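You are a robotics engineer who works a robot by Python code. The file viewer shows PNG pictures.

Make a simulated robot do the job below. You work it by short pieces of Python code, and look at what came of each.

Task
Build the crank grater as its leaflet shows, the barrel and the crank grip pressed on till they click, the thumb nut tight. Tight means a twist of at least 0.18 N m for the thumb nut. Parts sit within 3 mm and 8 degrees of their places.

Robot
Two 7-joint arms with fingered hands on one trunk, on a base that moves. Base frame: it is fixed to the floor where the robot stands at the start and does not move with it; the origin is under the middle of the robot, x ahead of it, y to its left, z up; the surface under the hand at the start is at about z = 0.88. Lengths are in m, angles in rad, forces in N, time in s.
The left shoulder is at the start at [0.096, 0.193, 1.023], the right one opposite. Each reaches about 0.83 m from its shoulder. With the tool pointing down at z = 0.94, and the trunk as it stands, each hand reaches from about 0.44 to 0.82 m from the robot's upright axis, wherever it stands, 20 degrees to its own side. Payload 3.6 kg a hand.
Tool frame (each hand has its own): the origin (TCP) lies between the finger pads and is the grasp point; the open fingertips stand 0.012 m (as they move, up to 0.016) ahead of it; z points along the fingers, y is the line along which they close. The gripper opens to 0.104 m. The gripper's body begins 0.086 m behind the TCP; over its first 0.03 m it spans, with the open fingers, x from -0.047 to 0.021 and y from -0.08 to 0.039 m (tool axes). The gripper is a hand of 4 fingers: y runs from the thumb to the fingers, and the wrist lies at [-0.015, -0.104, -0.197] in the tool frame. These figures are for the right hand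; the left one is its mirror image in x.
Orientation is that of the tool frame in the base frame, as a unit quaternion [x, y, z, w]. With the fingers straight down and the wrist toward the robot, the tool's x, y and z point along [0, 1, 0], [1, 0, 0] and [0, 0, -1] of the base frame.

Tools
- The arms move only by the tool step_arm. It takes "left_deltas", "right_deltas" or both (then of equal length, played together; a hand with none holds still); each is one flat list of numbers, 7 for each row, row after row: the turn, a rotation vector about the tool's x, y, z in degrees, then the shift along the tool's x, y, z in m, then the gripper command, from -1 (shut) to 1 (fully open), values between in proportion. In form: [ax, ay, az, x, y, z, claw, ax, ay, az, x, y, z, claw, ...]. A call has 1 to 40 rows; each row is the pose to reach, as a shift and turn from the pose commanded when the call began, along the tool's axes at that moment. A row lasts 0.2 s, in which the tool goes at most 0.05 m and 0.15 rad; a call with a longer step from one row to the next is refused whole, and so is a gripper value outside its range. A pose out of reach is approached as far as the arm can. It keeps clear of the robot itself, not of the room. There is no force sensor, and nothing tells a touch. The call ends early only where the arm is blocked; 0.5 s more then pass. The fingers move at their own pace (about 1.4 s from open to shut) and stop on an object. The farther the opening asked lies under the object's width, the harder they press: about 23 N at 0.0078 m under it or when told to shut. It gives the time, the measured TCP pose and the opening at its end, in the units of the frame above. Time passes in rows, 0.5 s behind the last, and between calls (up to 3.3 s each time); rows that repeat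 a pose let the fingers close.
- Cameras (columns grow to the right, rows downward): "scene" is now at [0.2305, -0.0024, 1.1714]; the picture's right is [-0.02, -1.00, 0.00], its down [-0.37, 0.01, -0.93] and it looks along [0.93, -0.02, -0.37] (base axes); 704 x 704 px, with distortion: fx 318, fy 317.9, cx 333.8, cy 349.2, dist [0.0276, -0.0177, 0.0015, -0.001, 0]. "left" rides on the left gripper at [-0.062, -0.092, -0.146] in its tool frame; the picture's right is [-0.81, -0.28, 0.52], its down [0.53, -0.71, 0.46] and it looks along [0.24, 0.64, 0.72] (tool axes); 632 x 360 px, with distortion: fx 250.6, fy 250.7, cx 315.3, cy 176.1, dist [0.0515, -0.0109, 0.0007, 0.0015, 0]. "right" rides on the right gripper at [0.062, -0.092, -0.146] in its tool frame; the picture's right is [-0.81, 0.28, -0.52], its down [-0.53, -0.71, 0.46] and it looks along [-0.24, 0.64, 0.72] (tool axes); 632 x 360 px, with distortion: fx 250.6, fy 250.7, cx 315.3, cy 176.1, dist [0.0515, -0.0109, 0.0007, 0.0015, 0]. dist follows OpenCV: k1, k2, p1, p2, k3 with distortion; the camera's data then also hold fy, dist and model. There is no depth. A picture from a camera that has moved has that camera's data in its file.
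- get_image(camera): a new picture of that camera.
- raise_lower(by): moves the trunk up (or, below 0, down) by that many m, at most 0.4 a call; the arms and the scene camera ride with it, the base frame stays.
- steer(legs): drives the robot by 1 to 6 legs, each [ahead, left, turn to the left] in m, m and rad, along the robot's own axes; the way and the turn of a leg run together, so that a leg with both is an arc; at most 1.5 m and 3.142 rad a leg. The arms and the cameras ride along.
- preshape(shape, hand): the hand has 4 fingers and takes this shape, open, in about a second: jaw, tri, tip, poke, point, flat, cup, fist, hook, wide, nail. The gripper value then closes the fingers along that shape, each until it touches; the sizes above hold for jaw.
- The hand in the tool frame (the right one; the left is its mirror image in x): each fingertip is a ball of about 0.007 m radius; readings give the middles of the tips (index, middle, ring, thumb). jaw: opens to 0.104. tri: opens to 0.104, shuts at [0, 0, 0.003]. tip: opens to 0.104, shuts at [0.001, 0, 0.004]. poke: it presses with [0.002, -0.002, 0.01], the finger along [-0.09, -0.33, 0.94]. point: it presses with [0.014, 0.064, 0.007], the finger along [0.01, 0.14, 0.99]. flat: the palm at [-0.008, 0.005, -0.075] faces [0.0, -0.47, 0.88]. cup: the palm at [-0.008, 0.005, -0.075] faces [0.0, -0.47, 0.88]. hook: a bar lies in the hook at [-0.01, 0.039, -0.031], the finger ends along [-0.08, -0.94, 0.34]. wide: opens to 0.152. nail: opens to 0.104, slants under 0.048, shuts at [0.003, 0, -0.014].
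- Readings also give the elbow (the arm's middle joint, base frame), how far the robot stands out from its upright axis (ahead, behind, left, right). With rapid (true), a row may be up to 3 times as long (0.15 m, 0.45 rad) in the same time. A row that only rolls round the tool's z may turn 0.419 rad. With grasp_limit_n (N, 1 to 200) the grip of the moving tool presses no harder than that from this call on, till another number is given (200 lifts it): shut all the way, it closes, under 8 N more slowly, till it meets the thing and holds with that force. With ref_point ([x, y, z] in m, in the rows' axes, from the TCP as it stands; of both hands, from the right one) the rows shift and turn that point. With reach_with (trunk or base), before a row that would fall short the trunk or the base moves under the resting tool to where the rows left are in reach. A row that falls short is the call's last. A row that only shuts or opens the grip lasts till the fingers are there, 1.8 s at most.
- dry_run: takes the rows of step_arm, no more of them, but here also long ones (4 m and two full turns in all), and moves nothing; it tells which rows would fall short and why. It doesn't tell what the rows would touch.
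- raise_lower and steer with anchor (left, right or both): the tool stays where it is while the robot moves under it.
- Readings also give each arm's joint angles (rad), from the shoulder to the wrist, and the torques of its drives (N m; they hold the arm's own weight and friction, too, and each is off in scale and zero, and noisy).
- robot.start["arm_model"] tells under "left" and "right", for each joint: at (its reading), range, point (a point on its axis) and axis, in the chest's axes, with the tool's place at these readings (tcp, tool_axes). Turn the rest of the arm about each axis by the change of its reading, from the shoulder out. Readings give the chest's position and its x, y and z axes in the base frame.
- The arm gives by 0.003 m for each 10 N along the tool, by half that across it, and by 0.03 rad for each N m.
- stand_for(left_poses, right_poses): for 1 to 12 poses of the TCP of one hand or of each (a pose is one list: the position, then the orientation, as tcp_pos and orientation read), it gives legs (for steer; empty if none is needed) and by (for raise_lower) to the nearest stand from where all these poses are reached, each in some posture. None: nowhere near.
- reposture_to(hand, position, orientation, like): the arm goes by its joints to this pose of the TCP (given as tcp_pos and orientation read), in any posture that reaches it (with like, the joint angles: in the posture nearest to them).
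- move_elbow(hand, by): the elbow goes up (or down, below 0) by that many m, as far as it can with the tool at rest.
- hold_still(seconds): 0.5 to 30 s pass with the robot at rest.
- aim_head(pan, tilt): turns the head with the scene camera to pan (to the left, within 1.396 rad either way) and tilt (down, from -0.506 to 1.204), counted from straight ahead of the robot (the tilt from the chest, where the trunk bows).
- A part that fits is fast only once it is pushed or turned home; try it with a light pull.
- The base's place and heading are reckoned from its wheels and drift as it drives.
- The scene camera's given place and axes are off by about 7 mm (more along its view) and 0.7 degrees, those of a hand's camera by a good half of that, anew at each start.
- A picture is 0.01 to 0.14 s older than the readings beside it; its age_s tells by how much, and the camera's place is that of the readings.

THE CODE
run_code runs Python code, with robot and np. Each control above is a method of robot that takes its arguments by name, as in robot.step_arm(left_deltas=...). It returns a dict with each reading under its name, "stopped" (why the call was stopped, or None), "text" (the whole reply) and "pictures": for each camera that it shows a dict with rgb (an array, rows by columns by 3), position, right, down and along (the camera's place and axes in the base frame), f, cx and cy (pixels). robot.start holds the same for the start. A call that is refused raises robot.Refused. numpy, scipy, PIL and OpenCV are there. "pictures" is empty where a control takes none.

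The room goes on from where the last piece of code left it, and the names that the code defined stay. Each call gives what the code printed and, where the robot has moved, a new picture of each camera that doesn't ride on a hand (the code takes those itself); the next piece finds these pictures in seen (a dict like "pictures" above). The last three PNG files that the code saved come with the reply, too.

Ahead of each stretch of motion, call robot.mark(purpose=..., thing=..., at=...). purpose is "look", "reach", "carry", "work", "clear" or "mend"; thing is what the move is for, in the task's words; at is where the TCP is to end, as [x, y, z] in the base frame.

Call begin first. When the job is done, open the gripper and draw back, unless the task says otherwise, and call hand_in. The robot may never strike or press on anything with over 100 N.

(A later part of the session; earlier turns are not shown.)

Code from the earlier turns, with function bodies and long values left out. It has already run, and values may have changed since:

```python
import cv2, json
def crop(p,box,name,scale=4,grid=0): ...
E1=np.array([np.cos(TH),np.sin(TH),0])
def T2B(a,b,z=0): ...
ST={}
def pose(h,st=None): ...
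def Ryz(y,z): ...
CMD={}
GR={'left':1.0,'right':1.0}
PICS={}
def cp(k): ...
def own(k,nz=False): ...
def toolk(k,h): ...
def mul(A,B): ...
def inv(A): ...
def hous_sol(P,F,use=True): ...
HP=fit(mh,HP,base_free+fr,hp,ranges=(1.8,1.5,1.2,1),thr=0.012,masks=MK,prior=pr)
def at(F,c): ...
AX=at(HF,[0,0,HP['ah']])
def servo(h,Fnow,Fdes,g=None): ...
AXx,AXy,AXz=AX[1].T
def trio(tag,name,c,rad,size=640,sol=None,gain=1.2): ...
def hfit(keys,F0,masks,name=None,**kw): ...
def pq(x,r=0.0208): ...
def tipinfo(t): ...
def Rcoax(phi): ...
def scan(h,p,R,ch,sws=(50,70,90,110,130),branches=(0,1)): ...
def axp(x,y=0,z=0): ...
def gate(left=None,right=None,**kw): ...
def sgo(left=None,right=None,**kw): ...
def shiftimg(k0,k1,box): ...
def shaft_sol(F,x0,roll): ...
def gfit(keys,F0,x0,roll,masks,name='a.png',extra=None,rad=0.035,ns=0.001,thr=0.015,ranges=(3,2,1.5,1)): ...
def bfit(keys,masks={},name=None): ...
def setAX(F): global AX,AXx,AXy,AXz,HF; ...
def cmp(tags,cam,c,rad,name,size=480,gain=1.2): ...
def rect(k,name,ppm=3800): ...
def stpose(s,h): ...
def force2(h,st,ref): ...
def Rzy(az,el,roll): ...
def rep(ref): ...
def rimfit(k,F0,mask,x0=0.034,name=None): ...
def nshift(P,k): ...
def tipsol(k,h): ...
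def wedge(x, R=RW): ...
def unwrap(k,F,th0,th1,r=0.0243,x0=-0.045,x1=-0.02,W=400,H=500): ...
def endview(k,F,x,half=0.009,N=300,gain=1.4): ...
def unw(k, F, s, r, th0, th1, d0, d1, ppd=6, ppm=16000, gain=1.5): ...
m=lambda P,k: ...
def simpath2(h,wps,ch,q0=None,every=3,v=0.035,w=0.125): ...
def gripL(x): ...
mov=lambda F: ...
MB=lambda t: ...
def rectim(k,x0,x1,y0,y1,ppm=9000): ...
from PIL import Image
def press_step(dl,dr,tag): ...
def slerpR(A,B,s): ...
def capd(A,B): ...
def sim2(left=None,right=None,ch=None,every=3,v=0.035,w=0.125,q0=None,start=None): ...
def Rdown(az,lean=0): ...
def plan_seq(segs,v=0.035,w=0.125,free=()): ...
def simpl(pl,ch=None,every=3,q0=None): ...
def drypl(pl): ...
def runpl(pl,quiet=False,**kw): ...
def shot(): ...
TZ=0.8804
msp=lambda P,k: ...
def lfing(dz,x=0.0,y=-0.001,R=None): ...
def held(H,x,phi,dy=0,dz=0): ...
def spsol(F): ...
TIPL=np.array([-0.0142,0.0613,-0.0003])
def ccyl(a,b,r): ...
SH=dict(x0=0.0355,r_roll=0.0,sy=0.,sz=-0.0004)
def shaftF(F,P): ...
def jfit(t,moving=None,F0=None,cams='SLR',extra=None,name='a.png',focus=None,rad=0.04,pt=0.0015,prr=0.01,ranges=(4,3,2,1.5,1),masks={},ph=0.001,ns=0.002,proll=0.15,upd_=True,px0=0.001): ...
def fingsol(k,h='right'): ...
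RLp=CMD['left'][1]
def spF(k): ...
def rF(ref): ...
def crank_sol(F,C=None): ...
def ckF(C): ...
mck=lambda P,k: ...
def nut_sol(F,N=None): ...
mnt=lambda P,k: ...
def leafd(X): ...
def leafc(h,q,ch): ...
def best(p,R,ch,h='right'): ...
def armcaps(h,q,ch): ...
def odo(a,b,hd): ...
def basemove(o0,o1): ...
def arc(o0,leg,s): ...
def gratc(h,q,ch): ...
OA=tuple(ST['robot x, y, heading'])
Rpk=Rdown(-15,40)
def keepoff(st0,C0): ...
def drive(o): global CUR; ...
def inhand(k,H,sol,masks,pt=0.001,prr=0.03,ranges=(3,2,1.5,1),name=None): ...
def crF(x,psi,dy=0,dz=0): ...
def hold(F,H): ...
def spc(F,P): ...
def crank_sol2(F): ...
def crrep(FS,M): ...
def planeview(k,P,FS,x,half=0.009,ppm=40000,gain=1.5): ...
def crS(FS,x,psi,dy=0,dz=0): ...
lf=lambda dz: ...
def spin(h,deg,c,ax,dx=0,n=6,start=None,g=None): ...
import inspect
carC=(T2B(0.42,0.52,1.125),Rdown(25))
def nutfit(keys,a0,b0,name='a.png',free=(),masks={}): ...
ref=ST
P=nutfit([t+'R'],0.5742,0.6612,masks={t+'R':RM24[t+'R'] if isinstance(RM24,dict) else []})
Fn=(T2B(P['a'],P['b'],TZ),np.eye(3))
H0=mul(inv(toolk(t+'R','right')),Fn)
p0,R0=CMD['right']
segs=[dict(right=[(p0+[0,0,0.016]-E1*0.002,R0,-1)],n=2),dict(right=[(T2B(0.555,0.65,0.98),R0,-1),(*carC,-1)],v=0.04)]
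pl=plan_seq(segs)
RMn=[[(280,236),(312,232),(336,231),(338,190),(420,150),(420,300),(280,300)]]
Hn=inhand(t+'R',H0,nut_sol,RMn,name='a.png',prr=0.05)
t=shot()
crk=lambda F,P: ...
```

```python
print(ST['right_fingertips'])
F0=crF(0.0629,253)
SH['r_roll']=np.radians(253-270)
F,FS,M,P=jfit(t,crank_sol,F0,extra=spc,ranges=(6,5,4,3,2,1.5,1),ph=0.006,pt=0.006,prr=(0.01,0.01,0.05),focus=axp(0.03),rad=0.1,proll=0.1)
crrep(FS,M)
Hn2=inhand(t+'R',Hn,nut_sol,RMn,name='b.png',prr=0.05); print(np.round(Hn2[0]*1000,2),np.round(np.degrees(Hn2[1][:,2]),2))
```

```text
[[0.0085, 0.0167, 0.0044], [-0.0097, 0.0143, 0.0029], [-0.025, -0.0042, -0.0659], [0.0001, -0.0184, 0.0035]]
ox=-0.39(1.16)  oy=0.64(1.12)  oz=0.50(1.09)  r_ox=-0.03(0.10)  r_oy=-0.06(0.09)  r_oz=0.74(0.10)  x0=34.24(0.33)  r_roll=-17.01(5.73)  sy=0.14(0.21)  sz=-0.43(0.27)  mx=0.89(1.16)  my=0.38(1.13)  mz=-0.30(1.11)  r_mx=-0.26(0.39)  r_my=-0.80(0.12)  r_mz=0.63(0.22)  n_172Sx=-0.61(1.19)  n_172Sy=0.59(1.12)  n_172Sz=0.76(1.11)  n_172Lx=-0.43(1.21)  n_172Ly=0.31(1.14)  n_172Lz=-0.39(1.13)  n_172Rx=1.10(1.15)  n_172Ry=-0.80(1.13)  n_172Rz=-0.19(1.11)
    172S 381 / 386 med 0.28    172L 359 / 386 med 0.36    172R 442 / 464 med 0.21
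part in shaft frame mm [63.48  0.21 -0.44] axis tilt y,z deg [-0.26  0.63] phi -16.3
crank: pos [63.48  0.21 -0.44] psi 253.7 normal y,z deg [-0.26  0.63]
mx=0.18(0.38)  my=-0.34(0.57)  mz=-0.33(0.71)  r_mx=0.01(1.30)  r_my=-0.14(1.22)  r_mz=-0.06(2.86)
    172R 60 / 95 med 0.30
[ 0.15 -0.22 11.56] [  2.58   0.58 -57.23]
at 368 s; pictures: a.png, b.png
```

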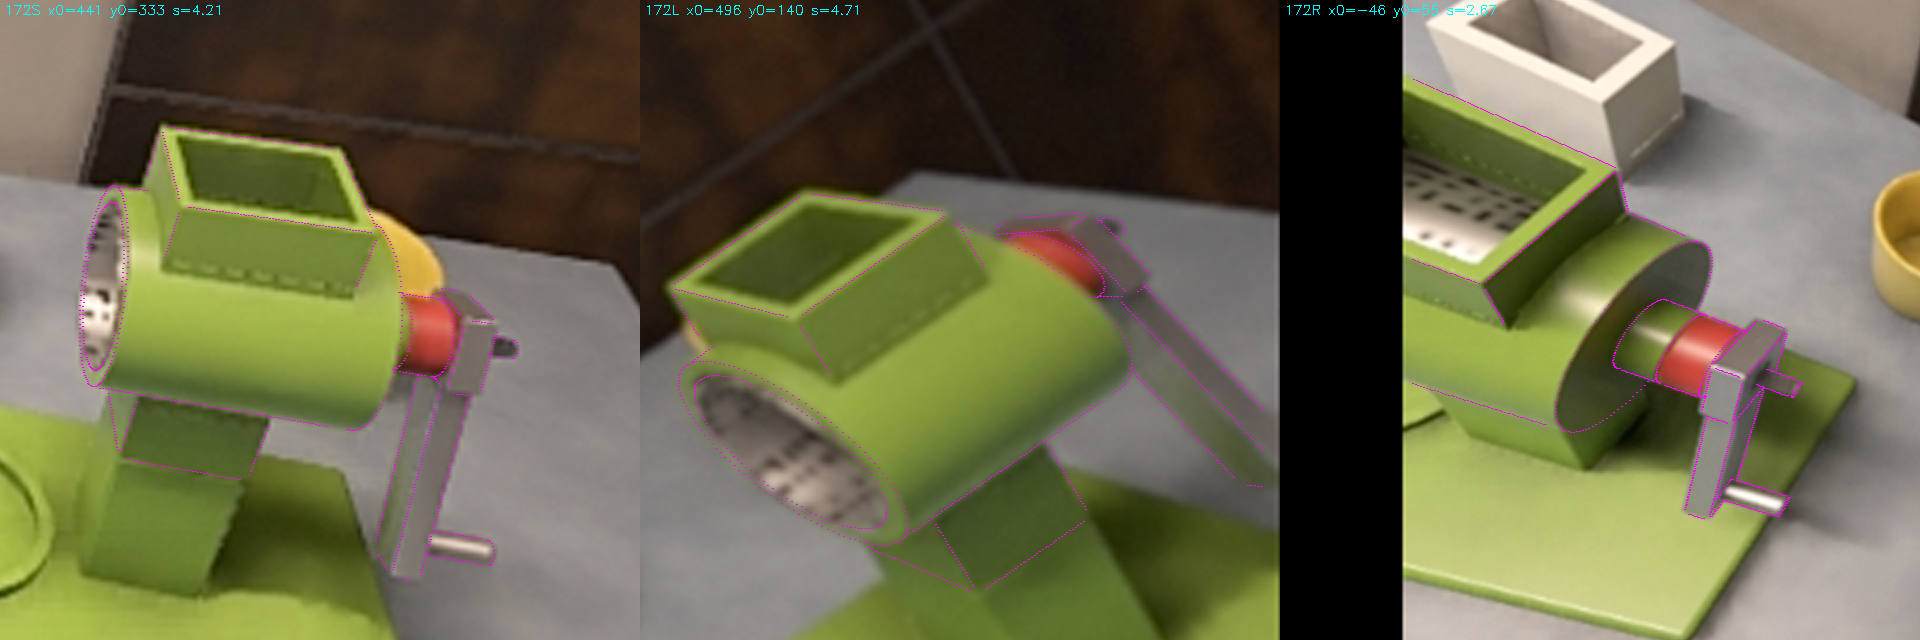

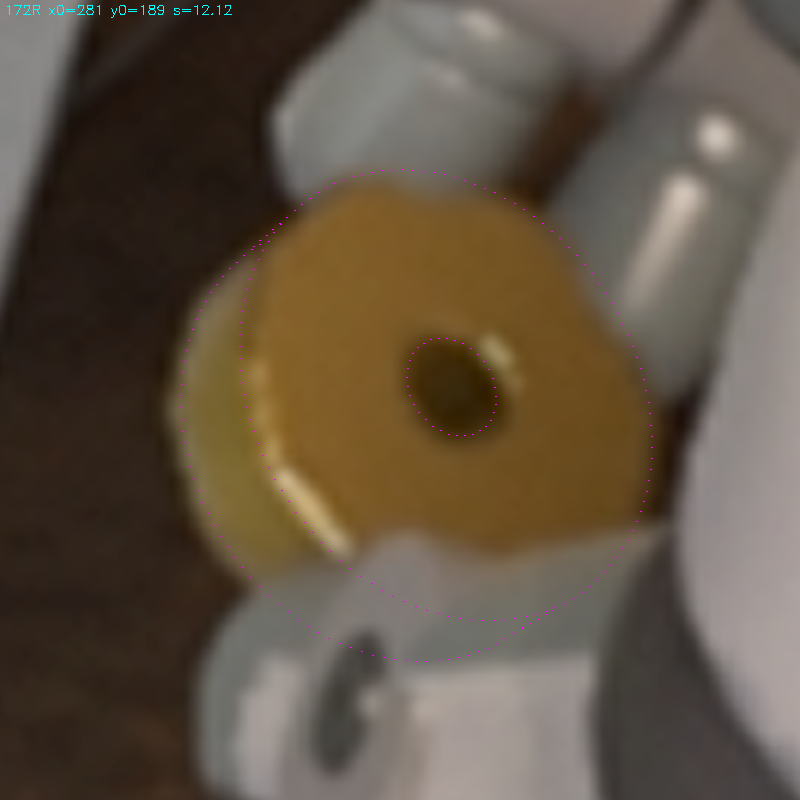

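```python
setAX(F); SH['x0']=0.0343; SH['r_roll']=np.radians(-16.3)
def alignH(p,zax):
    z=zax/np.linalg.norm(zax); y=np.array([0,1.,0]); y=y-z*(y@z); y/=np.linalg.norm(y); return (p,np.array([np.cross(y,z),y,z]).T)
Hq=alignH(Hn2[0],-Hn2[1][:,2]*0.6+np.array([0,0,0.4]))
tgt=held(Hq,0.094,-38)
mid=(axp(0.17,-0.02,0.04),slerpR(CMD['right'][1],tgt[1],0.7),-1)
segs=[dict(left=[(T2B(0.27,0.33,1.17),slerpR(Rpk,RLp,0.6),-1),lfing(0.06,x=-0.001,y=0.003)],right=[mid,held(Hq,0.115,-38)],v=0.04,w=0.14),
      dict(left=[lfing(0.012,x=-0.001,y=0.003)],right=[tgt],n=4,ease=True)]
pl=plan_seq(segs); print(len(pl['right'])); q=simpl(pl); print(drypl(pl))
```

```text
AX [0.3562 0.2274 1.0171] dir [0.09 0.  ]
16
0  | l [0.21 0.46 1.25] [ 2.6  0.9 -1.4  2.4  1.1 -1.   1.2] e0.000 elb[-0.1   0.79  1.27] leaf 0.193 | r [0.35 0.03 1.12] [ 1.   2.  -0.3  2.  -1.5  1.1 -2.2] e0.000 elb[-0.   -0.13  1.3 ] leaf 0.533 | arms 0.272
3  | l [0.24 0.41 1.21] [ 2.6  0.7 -1.4  2.3  1.1 -1.1  1.2] e0.000 elb[-0.03  0.74  1.3 ] leaf 0.221 | r [0.34 0.04 1.09] [ 1.2  2.  -0.6  1.9 -1.2  1.  -2.2] e0.000 elb[-0.01 -0.15  1.27] leaf 0.533 | arms 0.232
6  | l [0.26 0.35 1.18] [ 2.5  0.4 -1.5  2.1  1.2 -1.2  1.2] e0.000 elb[0.02 0.69 1.31] leaf 0.231 | r [0.34 0.05 1.07] [ 1.3  2.  -0.9  1.9 -0.8  0.8 -2.4] e0.000 elb[-0.02 -0.16  1.24] leaf 0.533 | arms 0.204
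9  | l [0.29 0.3  1.14] [ 2.5  0.2 -1.5  1.8  1.3 -1.2  1.1] e0.000 elb[0.07 0.63 1.3 ] leaf 0.204 | r [0.35 0.08 1.04] [ 1.5  1.9 -1.3  1.8 -0.4  0.7 -2.6] e0.000 elb[-0.01 -0.16  1.21] leaf 0.533 | arms 0.198
12  | l [0.31 0.26 1.1 ] [ 2.4  0.  -1.6  1.6  1.3 -1.2  1. ] e0.000 elb[0.09 0.58 1.28] leaf 0.186 | r [0.36 0.11 1.02] [ 1.6  1.8 -1.6  1.8 -0.   0.6 -2.8] e0.000 elb[ 0.01 -0.16  1.18] leaf 0.533 | arms 0.144
15  | l [0.31 0.26 1.06] [ 2.4  0.  -1.6  1.7  1.3 -1.1  1.1] e0.000 elb[0.1  0.58 1.26] leaf 0.170 | r [0.36 0.12 1.02] [ 1.6  1.8 -1.5  1.9 -0.1  0.5 -2.8] e0.000 elb[ 0.01 -0.16  1.18] leaf 0.519 | arms 0.114
True
at 368 s; pictures: scene
```

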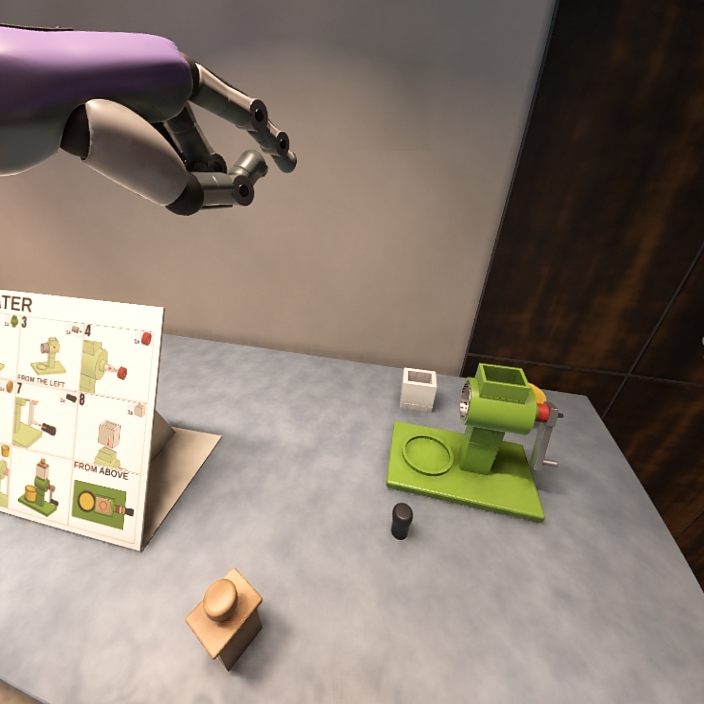

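```python
runpl(pl,grasp_limit_n=14)
t=shot(); print(t); refL=ST; refR=ST
def nutS(F): return nut_sol((F[0],F[1]@np.diag([1,-1,-1.])))   # F: z toward the crank, origin neck face
def asm(psi,xc=0.0631): return lambda F,P:spc(F,P)+crank_sol(crS(at(shaftF(F,P),[0,0,HP['ah']]),xc,psi))
F0=mul(toolk(t+'R','right'),Hq)
F,FS,M,P=jfit(t,nutS,F0,extra=asm(253.7),masks={t+'R':RMn},ranges=(3,2,1.5,1),ph=0.002,pt=0.0015,prr=(0.04,0.04,0.001),focus=axp(0.088),rad=0.035)
Hm=mul(inv(toolk(t+'R','right')),(M[0]+nshift(P,t+'R'),M[1])); print(np.round(Hm[0]*1000,2),np.round(np.degrees(Hm[1][:2,2]),2),np.round(np.degrees(Hq[1][:2,2]),2))
```

```text
left T [0.3028 0.2601 1.057 ] cmd-meas mm [3.8 2.5 0.9] 0.97deg w 0.0961 q [2.386, 0.023, -1.627, 1.689, 1.264, -1.121, 1.112] elb [0.097 0.585 1.263] leaf 0.229
right T [0.3531 0.1181 1.0205] cmd-meas mm [ 3.1  3.7 -3.9] 0.59deg w 0.0178 q [1.672, 1.796, -1.574, 1.876, -0.101, 0.552, -2.742] elb [ 0.004 -0.162  1.182] leaf 0.719
173
ox=0.05(0.85)  oy=0.45(0.84)  oz=-0.42(0.68)  r_ox=-0.21(0.13)  r_oy=-0.16(0.08)  r_oz=-0.17(0.12)  x0=33.57(0.41)  r_roll=-16.31(8.59)  sy=0.02(0.20)  sz=-0.27(0.20)  mx=0.11(0.85)  my=0.69(0.84)  mz=0.85(0.70)  r_mx=3.01(0.92)  r_my=0.62(0.76)  r_mz=-0.00(0.06)  n_173Sx=-0.61(0.96)  n_173Sy=-0.23(0.85)  n_173Sz=1.03(0.79)  n_173Lx=1.21(0.87)  n_173Ly=0.59(0.84)  n_173Lz=0.81(0.74)  n_173Rx=-0.35(0.85)  n_173Ry=1.31(0.92)  n_173Rz=-2.00(0.71)
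    173S 360 / 374 med 0.31    173L 349 / 357 med 0.41    173R 276 / 515 med 0.16
part in shaft frame mm [98.74 -3.77  4.76] axis tilt y,z deg [ 2.49 -2.11] phi -37.6
[-0.69  0.62 13.55] [-0.92 -3.36] [-1.55 -0.35]
at 371 s; pictures: scene, a.png
```

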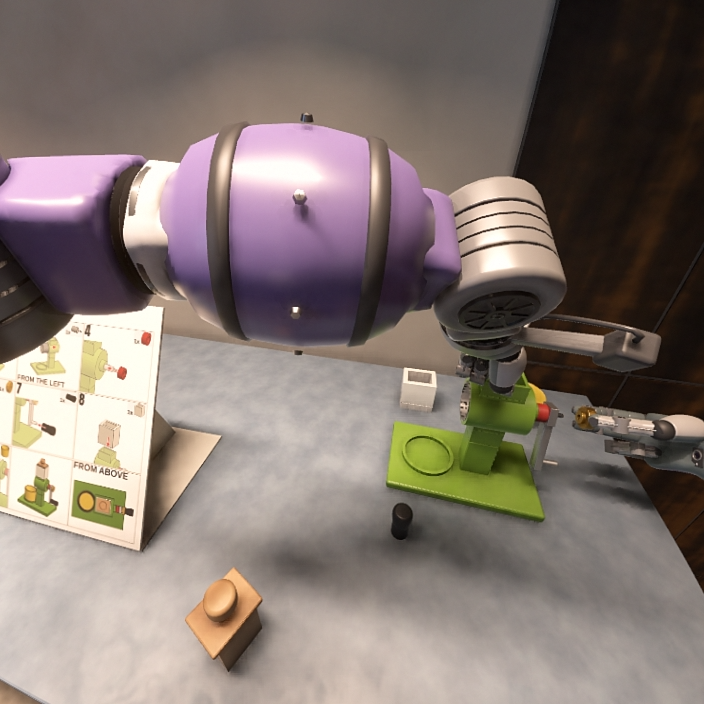

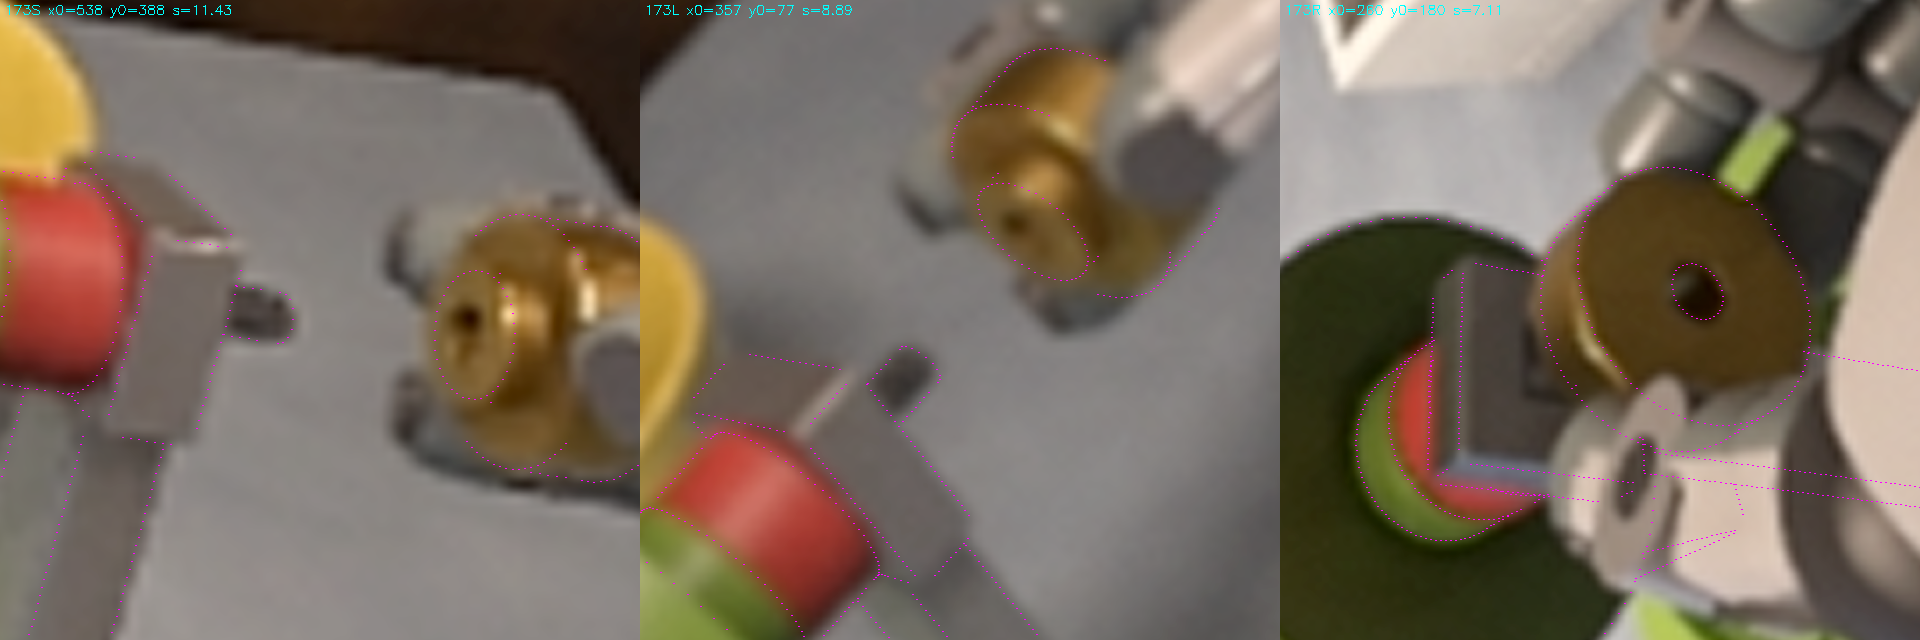

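```python
def ltip(st=None):
    st=st or ST; p,R=stpose(st,'left'); c=p+R@np.array(st['left_fingertips'][0]); return np.round(AX[1].T@(c-AX[0])*1000,1)
print(ltip(),TIPL,ST['left_fingertips'][0], ltip(PICS['166L']['st']))
for k in ['160L','161L','162L','163L','164L','165L']: print(k,ltip(PICS[k]['st']),force2('left',PICS[k]['st'],PICS['160L']['st']))
trio(t,'b.png',axp(0,0,0.04),0.045,size=520,sol=hous_sol(HP,F)+tipsol(t+'L','left'))
```

```text
[ 2.8 -0.3 43.2] [-0.0142  0.0613 -0.0003] [-0.0143, 0.0624, 0.0001] [ 0.7  0.2 40.9]
160L [-3.2 -1.2 74.6] [0. 0. 0.]
161L [ 2.   2.2 30.7] [-1.   0.4 -3.7]
162L [ 1.9  2.6 29.6] [-2.4  1.6 -9.6]
163L [ 1.2  2.7 30. ] [-3.4  1.8 -9.8]
164L [ 0.6  0.4 40.8] [-0.4  0.3 -0.1]
165L [ 0.7  0.2 40.9] [-1.3  0.7  0.8]
at 371 s; pictures: b.png
```

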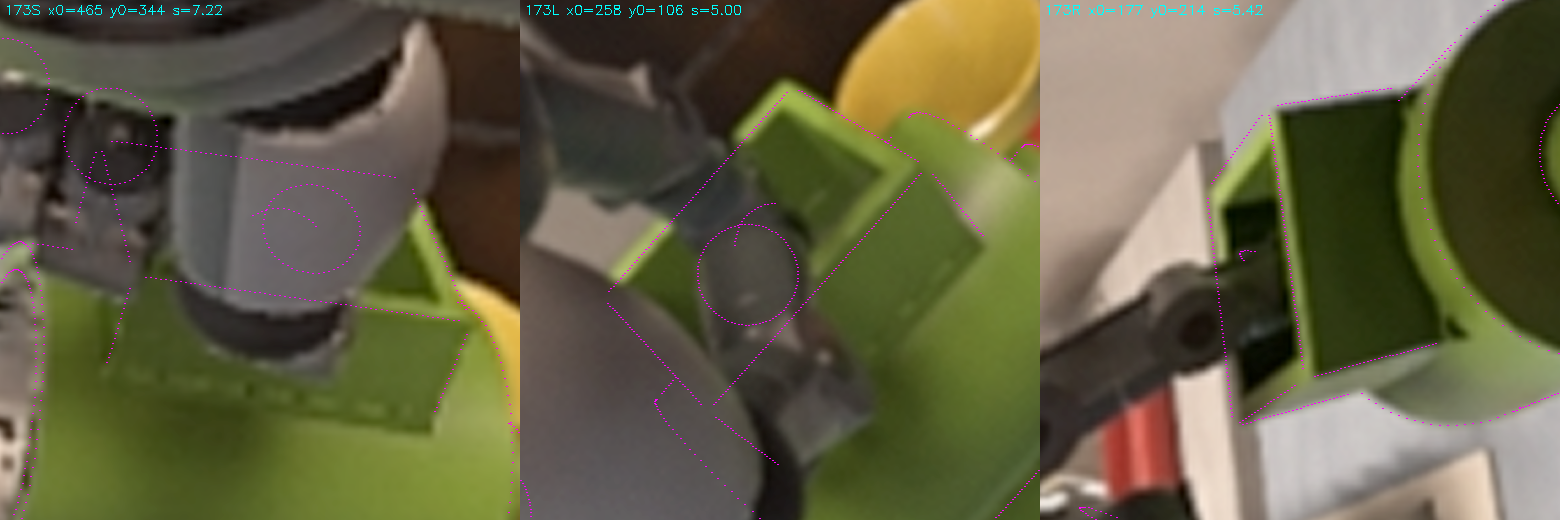

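```python
def nutF(FS,x,phi,dy=0,dz=0):
    X,Y,Z=FS[1].T; f=np.radians(phi); return (FS[0]+X*x+Y*dy+Z*dz,Ryz(Y*np.cos(f)+Z*np.sin(f),-X))
def ln(dx=0,dy=0,dz=0,base=None):
    p,R=base or CMD['left']; return (p+AXx*dx+AXy*dy+AXz*dz,R,GR['left'])
# take only 70% of the measured tilt
Mz=M[1][:,2]*0.7+F0[1][:,2]*0.3; Mz/=np.linalg.norm(Mz); My=M[1][:,1]-Mz*(M[1][:,1]@Mz); My/=np.linalg.norm(My); Mm=(M[0],Ryz(My,Mz))
tg=servo('right',Mm,nutF(FS,0.0875,-38))
robot.mark(purpose='carry',thing='thumb nut',at=[float(x) for x in tg[0]])
segs=[dict(left=[ln(-0.002,0.003,-0.008)],right=[tg],n=3),dict(left=[ln(-0.002,0.003,-0.016)],n=2),dict(left=[ln(-0.001,-0.0065,-0.0165)],n=4)]
pl=plan_seq(segs); runpl(pl,grasp_limit_n=14); print(ltip(),force2('left',ST,refL),rF(refR))
t=shot(); print(t)
def cfit(t,psi,cams='SL',name='b.png',xc=0.063):
    F,FS,M,P=jfit(t,crank_sol,crF(xc,psi),cams=cams,extra=spc,ranges=(5,4,3,2,1.5,1),ph=0.002,pt=0.0015,prr=(0.01,0.01,0.15),focus=axp(0.06,0,-0.025),rad=0.06,name=name); crrep(FS,M); L=FS[1].T@M[1]; return np.degrees(np.arctan2(L[2,0],L[1,0]))%360
psi=cfit(t,270)
```

```text
left T [0.2971 0.2631 1.0434] cmd-meas mm [ 3.   0.6 -2. ] 0.94deg w 0.0001 q [2.361, 0.035, -1.644, 1.733, 1.208, -1.114, 1.162] elb [0.098 0.59  1.255] leaf 0.222
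right T [0.3563 0.129  1.015 ] cmd-meas mm [ 3.4  3.8 -3. ] 0.61deg w 0.017 q [1.642, 1.791, -1.545, 1.929, -0.148, 0.454, -2.69] elb [ 0.007 -0.161  1.183] leaf 0.703
[-0.3 -4.3 30.1] [-3.8  1.  -2.7] [ 0.9 -0.4 -0.1]
174
ox=1.53(1.04)  oy=0.32(0.93)  oz=-0.21(0.76)  r_ox=0.25(0.18)  r_oy=-0.09(0.13)  r_oz=-0.69(0.21)  x0=34.27(0.47)  r_roll=-16.30(8.59)  sy=0.03(0.28)  sz=-0.37(0.27)  mx=-1.05(1.12)  my=-0.21(0.94)  mz=0.05(0.97)  r_mx=0.23(0.45)  r_my=0.08(0.21)  r_mz=-6.24(0.42)  n_174Sx=-1.16(1.08)  n_174Sy=-0.16(0.93)  n_174Sz=0.35(0.86)  n_174Lx=0.83(1.05)  n_174Ly=0.10(0.92)  n_174Lz=-1.09(0.81)
    174S 309 / 317 med 0.28    174L 277 / 290 med 0.36
part in shaft frame mm [63.1  -1.65  0.53] axis tilt y,z deg [ 0.46 -0.16] phi -6.5
crank: pos [63.1  -1.65  0.53] psi 263.5 normal y,z deg [ 0.46 -0.16]
at 373 s; pictures: scene, b.png
```

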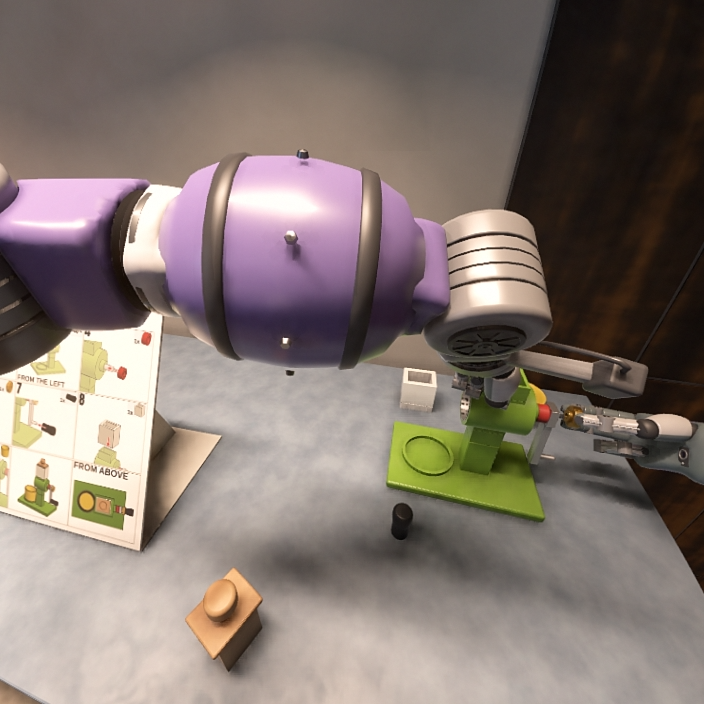

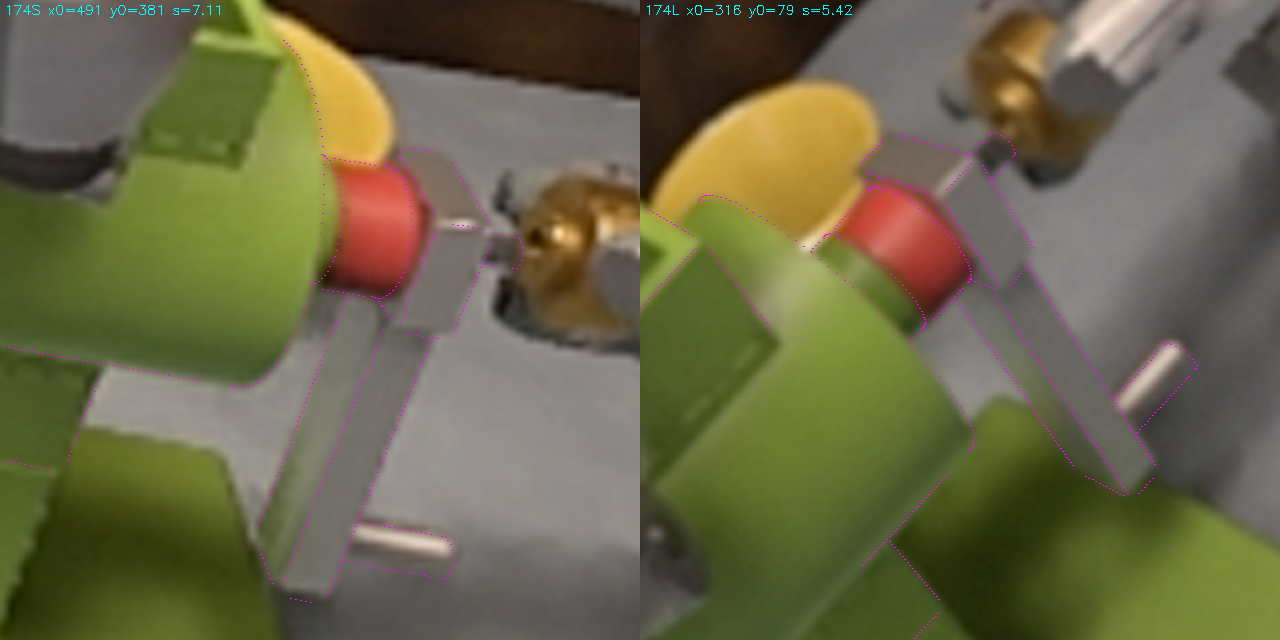

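```python
print(ST['left_fingertips'],[ (k,PICS[k]['st']['left_grip_width']) for k in ['161L','162L','163L','164L','173L']],PICS['162L']['st']['left_fingertips'])
SH['r_roll']=np.radians(-4.5)
Hq=mul(inv(toolk('173R','right')),Mm)
def nfit(t,H,psi,name='a.png',x=0.085,prr=(0.02,0.02,0.001),pt=0.0012):
    F0=mul(toolk(t+'R','right'),H)
    return jfit(t,nutS,F0,extra=asm(psi),masks={t+'R':RMn},ranges=(3,2,1.5,1),ph=0.002,pt=pt,prr=prr,focus=axp(x),rad=0.028,name=name)
F,FS,M,P=nfit(t,Hq,265.5)
```

```text
[[-0.0138, 0.0639, 0.0002], [0.0102, -0.0068, -0.0583], [0.0254, -0.0091, -0.0627], [-0.0177, 0.032, -0.0268]] [('161L', 0.0), ('162L', 0.0), ('163L', 0.0001), ('164L', 0.0961), ('173L', 0.0961)] [[-0.0143, 0.0636, -0.0005], [0.0102, -0.0068, -0.0583], [0.0254, -0.0091, -0.0627], [-0.0177, 0.032, -0.0268]]
ox=-0.26(0.79)  oy=-0.05(0.78)  oz=-0.16(0.65)  r_ox=-0.09(0.12)  r_oy=-0.37(0.09)  r_oz=-0.35(0.12)  x0=33.79(0.47)  r_roll=-4.50(8.59)  sy=-0.51(0.20)  sz=-0.57(0.18)  mx=-0.22(0.79)  my=0.30(0.78)  mz=0.15(0.66)  r_mx=0.50(0.77)  r_my=1.07(0.67)  r_mz=0.00(0.06)  n_174Sx=-1.66(0.94)  n_174Sy=-0.02(0.79)  n_174Sz=1.49(0.78)  n_174Lx=0.46(0.84)  n_174Ly=0.01(0.78)  n_174Lz=-0.22(0.72)  n_174Rx=0.32(0.79)  n_174Ry=0.81(0.85)  n_174Rz=-1.49(0.67)
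    174S 347 / 353 med 0.39    174L 316 / 332 med 0.43    174R 279 / 532 med 0.20
part in shaft frame mm [86.51  1.6   0.47] axis tilt y,z deg [-0.17 -1.22] phi -37.8
at 373 s; pictures: a.png
```

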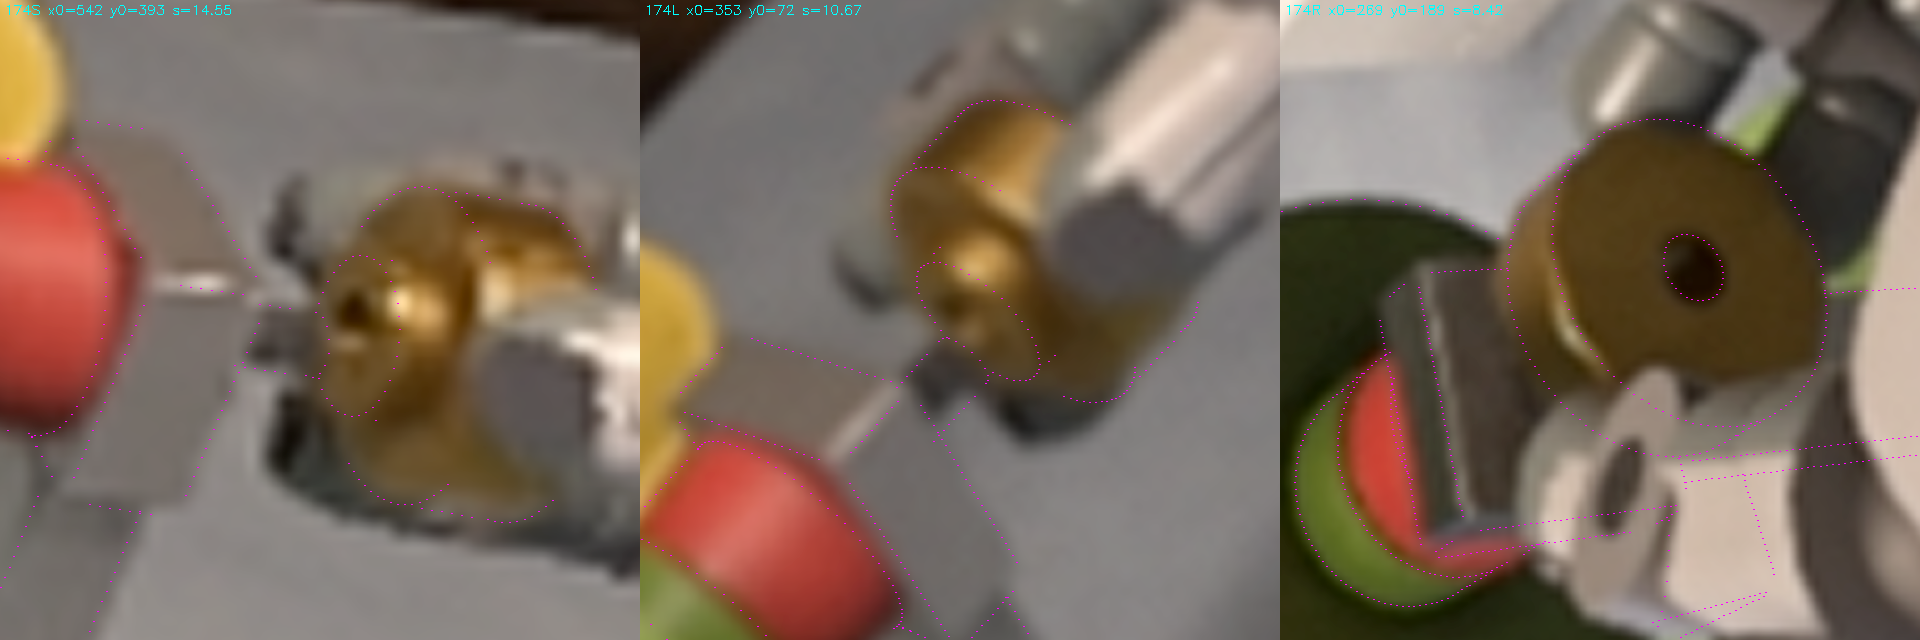

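```python
tg=servo('right',M,nutF(FS,0.0846,-38,dy=0.0002))
pl=plan_seq([dict(left=[ln(0.0008,0.001,-0.0065)],right=[tg],n=3)]); runpl(pl,grasp_limit_n=14); print(ltip(),force2('left',ST,refL),rF(refR))
Hq=mul(inv(toolk('174R','right')),M)
t=shot(); print(t); F,FS,M,P=nfit(t,Hq,265)
```

```text
left T [0.2973 0.2617 1.0415] cmd-meas mm [ 3.8  1.1 -6.6] 1.47deg w 0.0001 q [2.353, 0.037, -1.649, 1.744, 1.178, -1.108, 1.189] elb [0.099 0.592 1.254] leaf 0.221
right T [0.3537 0.1309 1.015 ] cmd-meas mm [ 4.6  3.8 -3.3] 0.43deg w 0.0181 q [1.618, 1.792, -1.515, 1.941, -0.19, 0.443, -2.648] elb [ 0.007 -0.16   1.186] leaf 0.698
[ 0.9 -3.6 30. ] [ -3.    0.2 -11.4] [ 1.4 -0.6 -0. ]
175
ox=-0.75(0.79)  oy=0.86(0.78)  oz=-0.38(0.65)  r_ox=-0.10(0.13)  r_oy=-0.02(0.08)  r_oz=-0.41(0.12)  x0=34.06(0.43)  r_roll=-4.50(8.59)  sy=-0.38(0.20)  sz=-0.48(0.17)  mx=0.32(0.78)  my=-0.42(0.78)  mz=0.63(0.66)  r_mx=0.03(0.70)  r_my=-0.91(0.65)  r_mz=-0.00(0.06)  n_175Sx=-1.78(0.94)  n_175Sy=-0.38(0.79)  n_175Sz=2.39(0.78)  n_175Lx=1.79(0.84)  n_175Ly=-0.74(0.78)  n_175Lz=-0.36(0.71)  n_175Rx=0.15(0.78)  n_175Ry=0.82(0.84)  n_175Rz=-1.80(0.67)
    175S 344 / 356 med 0.40    175L 326 / 340 med 0.43    175R 290 / 533 med 0.20
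part in shaft frame mm [84.69 -0.19  0.74] axis tilt y,z deg [0.53 0.87] phi -38.2
at 375 s; pictures: scene, a.png
```

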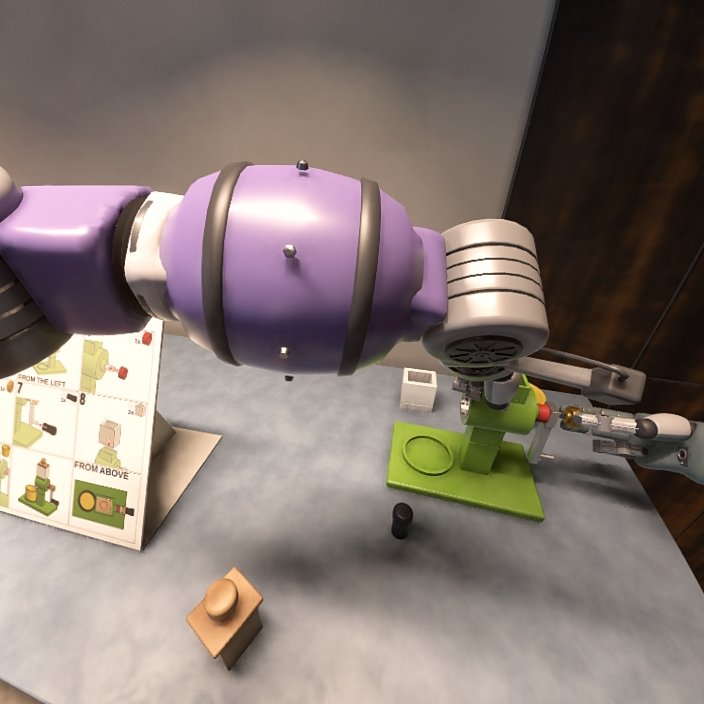

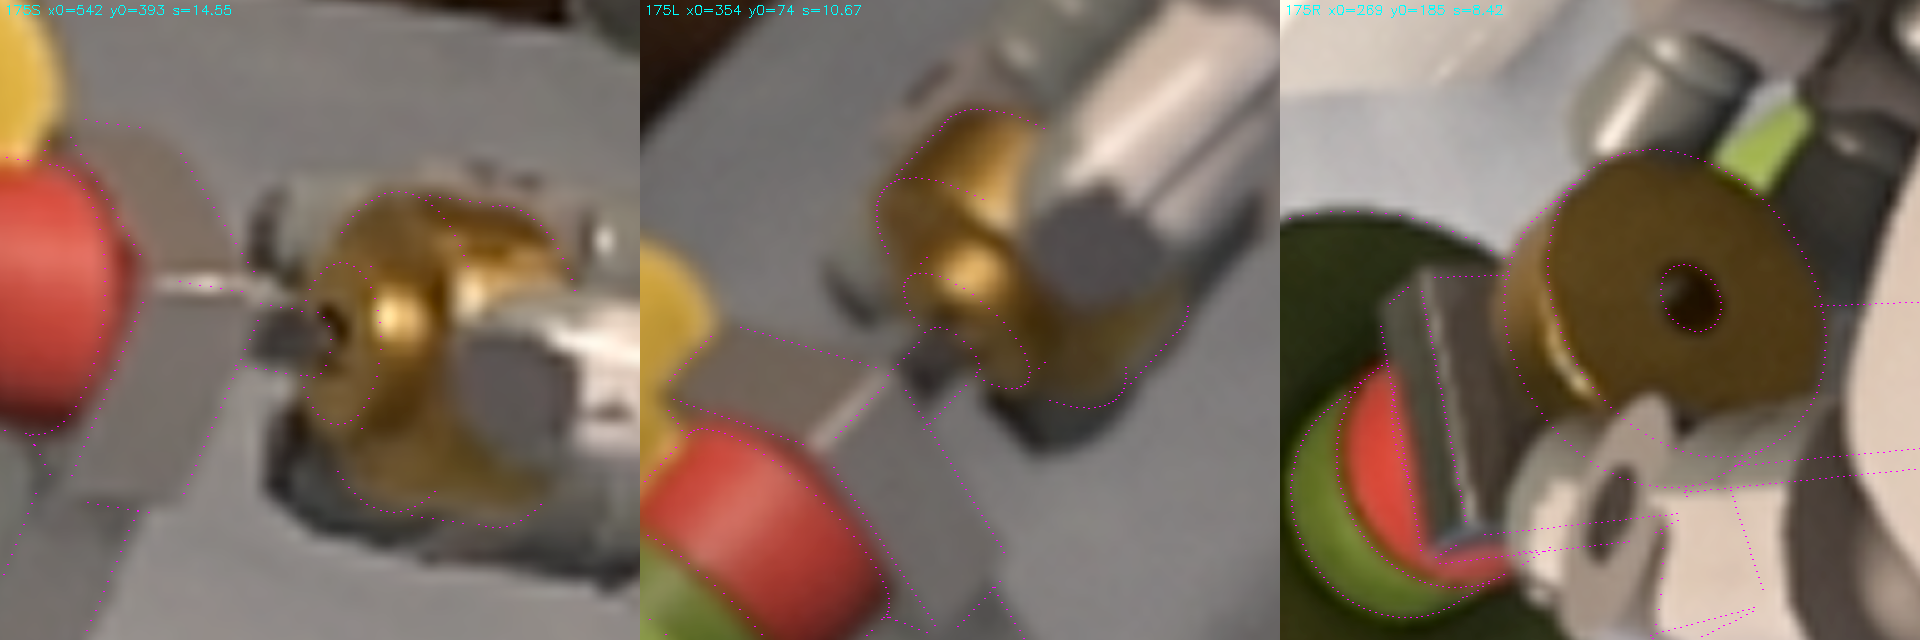

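```python
Hq=mul(inv(toolk(t+'R','right')),M); refR=ST
p0,R0=CMD['right']; d=AXy*0.0002-AXz*0.0007
pl=plan_seq([dict(right=[(p0+d-AXx*0.0005,R0,-1)],n=1),dict(right=[(p0+d-AXx*0.0038,R0,-1)],n=3)]); runpl(pl,grasp_limit_n=14); print(ltip(),force2('left',ST,refL),rF(refR))
t=shot(); print(t); F,FS,M,P=nfit(t,Hq,265)
```

```text
left T [0.2978 0.2617 1.042 ] cmd-meas mm [ 3.2  1.1 -7.1] 1.66deg w 0.0001 q [2.353, 0.037, -1.648, 1.744, 1.178, -1.108, 1.187] elb [0.099 0.591 1.254] leaf 0.221
right T [0.355  0.1348 1.0138] cmd-meas mm [ 3.4  3.6 -2.8] 0.35deg w 0.0184 q [1.616, 1.785, -1.517, 1.944, -0.19, 0.431, -2.648] elb [ 0.009 -0.16   1.185] leaf 0.695
[ 1.1 -3.5 30.1] [ -4.3   1.7 -11.4] [ 0.1 -0.1 -0.3]
176
ox=0.12(0.79)  oy=0.66(0.78)  oz=-0.59(0.65)  r_ox=-0.12(0.12)  r_oy=-0.05(0.08)  r_oz=-0.55(0.12)  x0=34.13(0.65)  r_roll=-4.05(8.32)  sy=-0.41(0.20)  sz=-0.48(0.17)  mx=-0.15(0.78)  my=-0.16(0.78)  mz=0.34(0.66)  r_mx=0.31(0.76)  r_my=0.11(0.70)  r_mz=-0.00(0.06)  n_176Sx=-1.38(0.95)  n_176Sy=-0.45(0.79)  n_176Sz=1.72(0.79)  n_176Lx=0.91(0.84)  n_176Ly=-0.53(0.78)  n_176Lz=-0.38(0.71)  n_176Rx=0.16(0.78)  n_176Ry=1.19(0.83)  n_176Rz=-2.78(0.67)
    176S 337 / 349 med 0.34    176L 322 / 334 med 0.42    176R 294 / 543 med 0.19
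part in shaft frame mm [81.47  0.62 -1.39] axis tilt y,z deg [0.71 0.58] phi -38.2
at 376 s; pictures: scene, a.png
```

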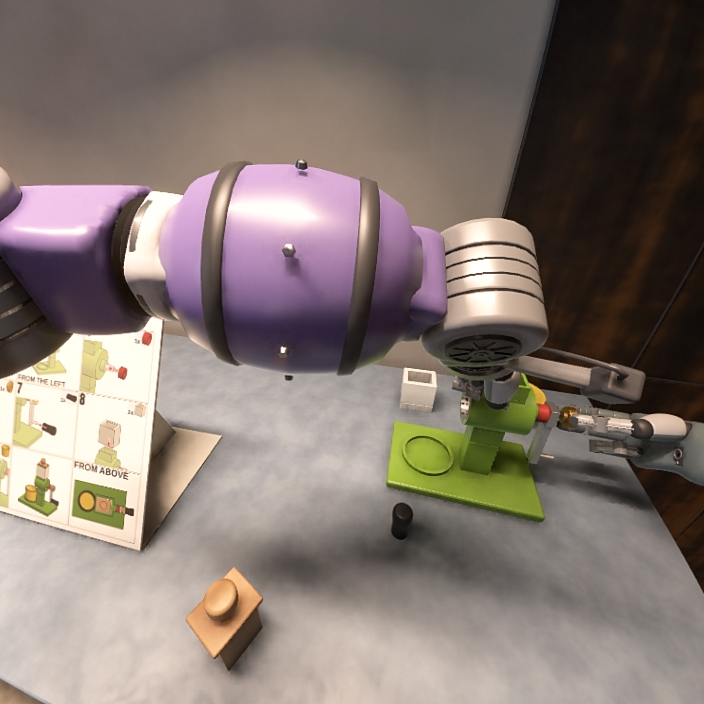

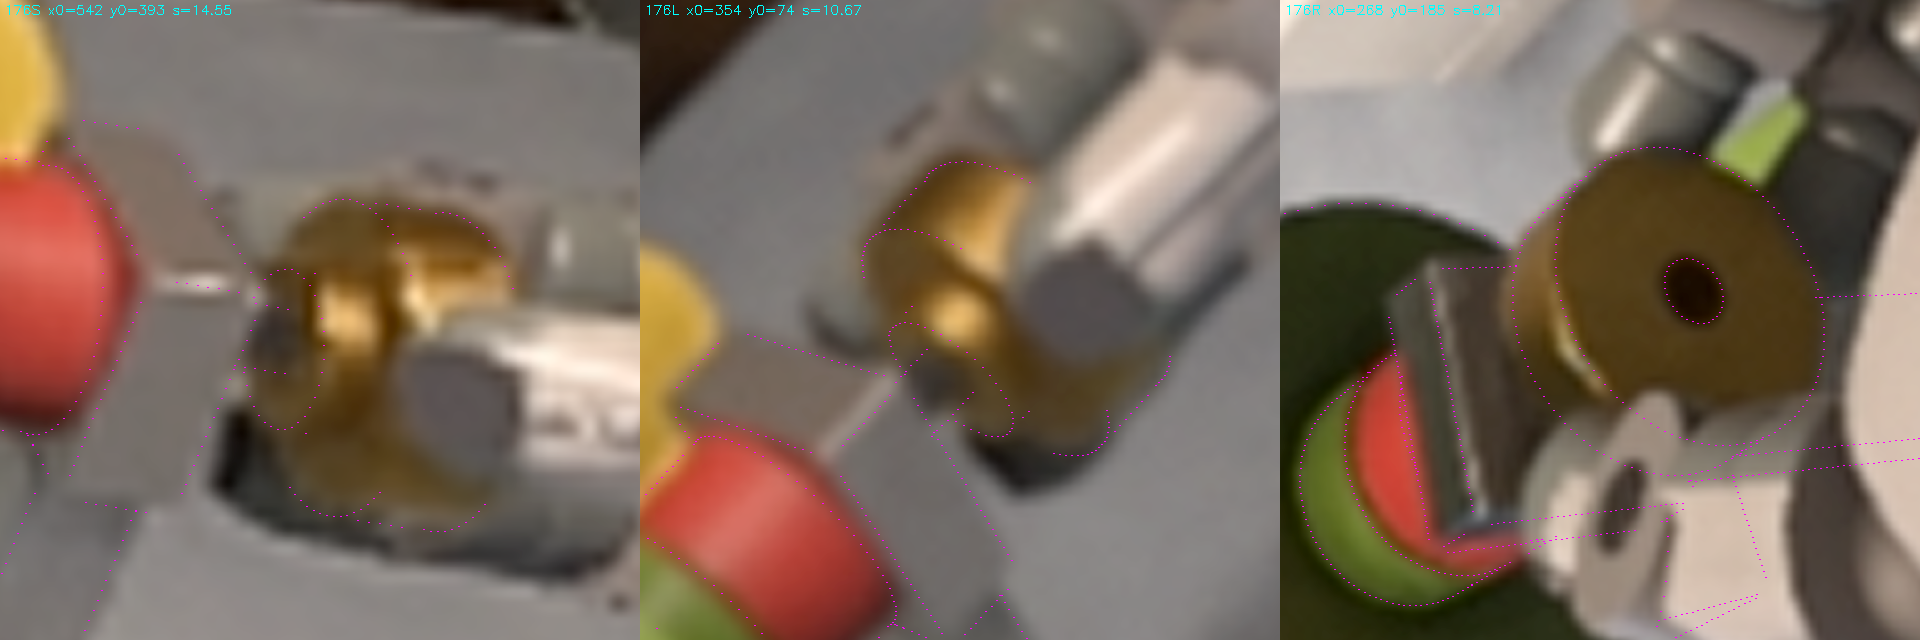

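```python
def rx():
    p,R=mul(pose('right'),Hq); return np.round(AX[1].T@(p-AX[0])*1000,1)
print(rx())
for i in range(4):
    p0,R0=CMD['right']; runpl(plan_seq([dict(right=[(p0-AXx*0.0015+AXz*(0.0003 if i==0 else 0),R0,-1)],n=2)]),quiet=True,grasp_limit_n=14)
    f=rF(refR); print(rx(),f,ltip(),force2('left',ST,refL))
    if f[0]<-2.2: break
t=shot(); print(t); F,FS,M,P=nfit(t,Hq,265,x=0.08)
```

```text
[80.5 -0.4 -1.8]
[78.6 -0.1 -1.2] [-0.5  0.4 -0.5] [ 0.6 -2.4 29.5] [ -5.2   1.4 -12.2]
[78.1 -0.3 -1.1] [ 0.6 -1.   0.6] [ 0.7 -2.8 29. ] [ -4.9   1.2 -11. ]
[77.1  1.1 -0.6] [-1.1  0.4 -0.1] [ 0.8 -2.5 29.2] [ -5.3   1.6 -11. ]
[76.9  0.9 -0.4] [-1.  -0.9  0.7] [ 1.  -2.7 29.4] [ -5.4   1.6 -11.2]
177
ox=0.50(0.79)  oy=0.60(0.78)  oz=-0.36(0.65)  r_ox=-0.03(0.12)  r_oy=-0.12(0.08)  r_oz=-0.74(0.12)  x0=34.73(0.52)  r_roll=-4.49(8.59)  sy=-0.42(0.20)  sz=-0.51(0.17)  mx=-0.54(0.78)  my=-0.34(0.78)  mz=0.08(0.66)  r_mx=-0.15(0.83)  r_my=0.04(0.72)  r_mz=-0.00(0.06)  n_177Sx=-1.59(0.95)  n_177Sy=-0.49(0.79)  n_177Sz=1.40(0.80)  n_177Lx=0.30(0.83)  n_177Ly=-0.72(0.78)  n_177Lz=-0.43(0.71)  n_177Rx=0.30(0.78)  n_177Ry=0.86(0.84)  n_177Rz=-2.21(0.67)
    177S 330 / 341 med 0.36    177L 309 / 328 med 0.42    177R 289 / 547 med 0.23
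part in shaft frame mm [76.86  0.73 -0.78] axis tilt y,z deg [0.63 0.7 ] phi -38.3
at 379 s; pictures: scene, a.png
```

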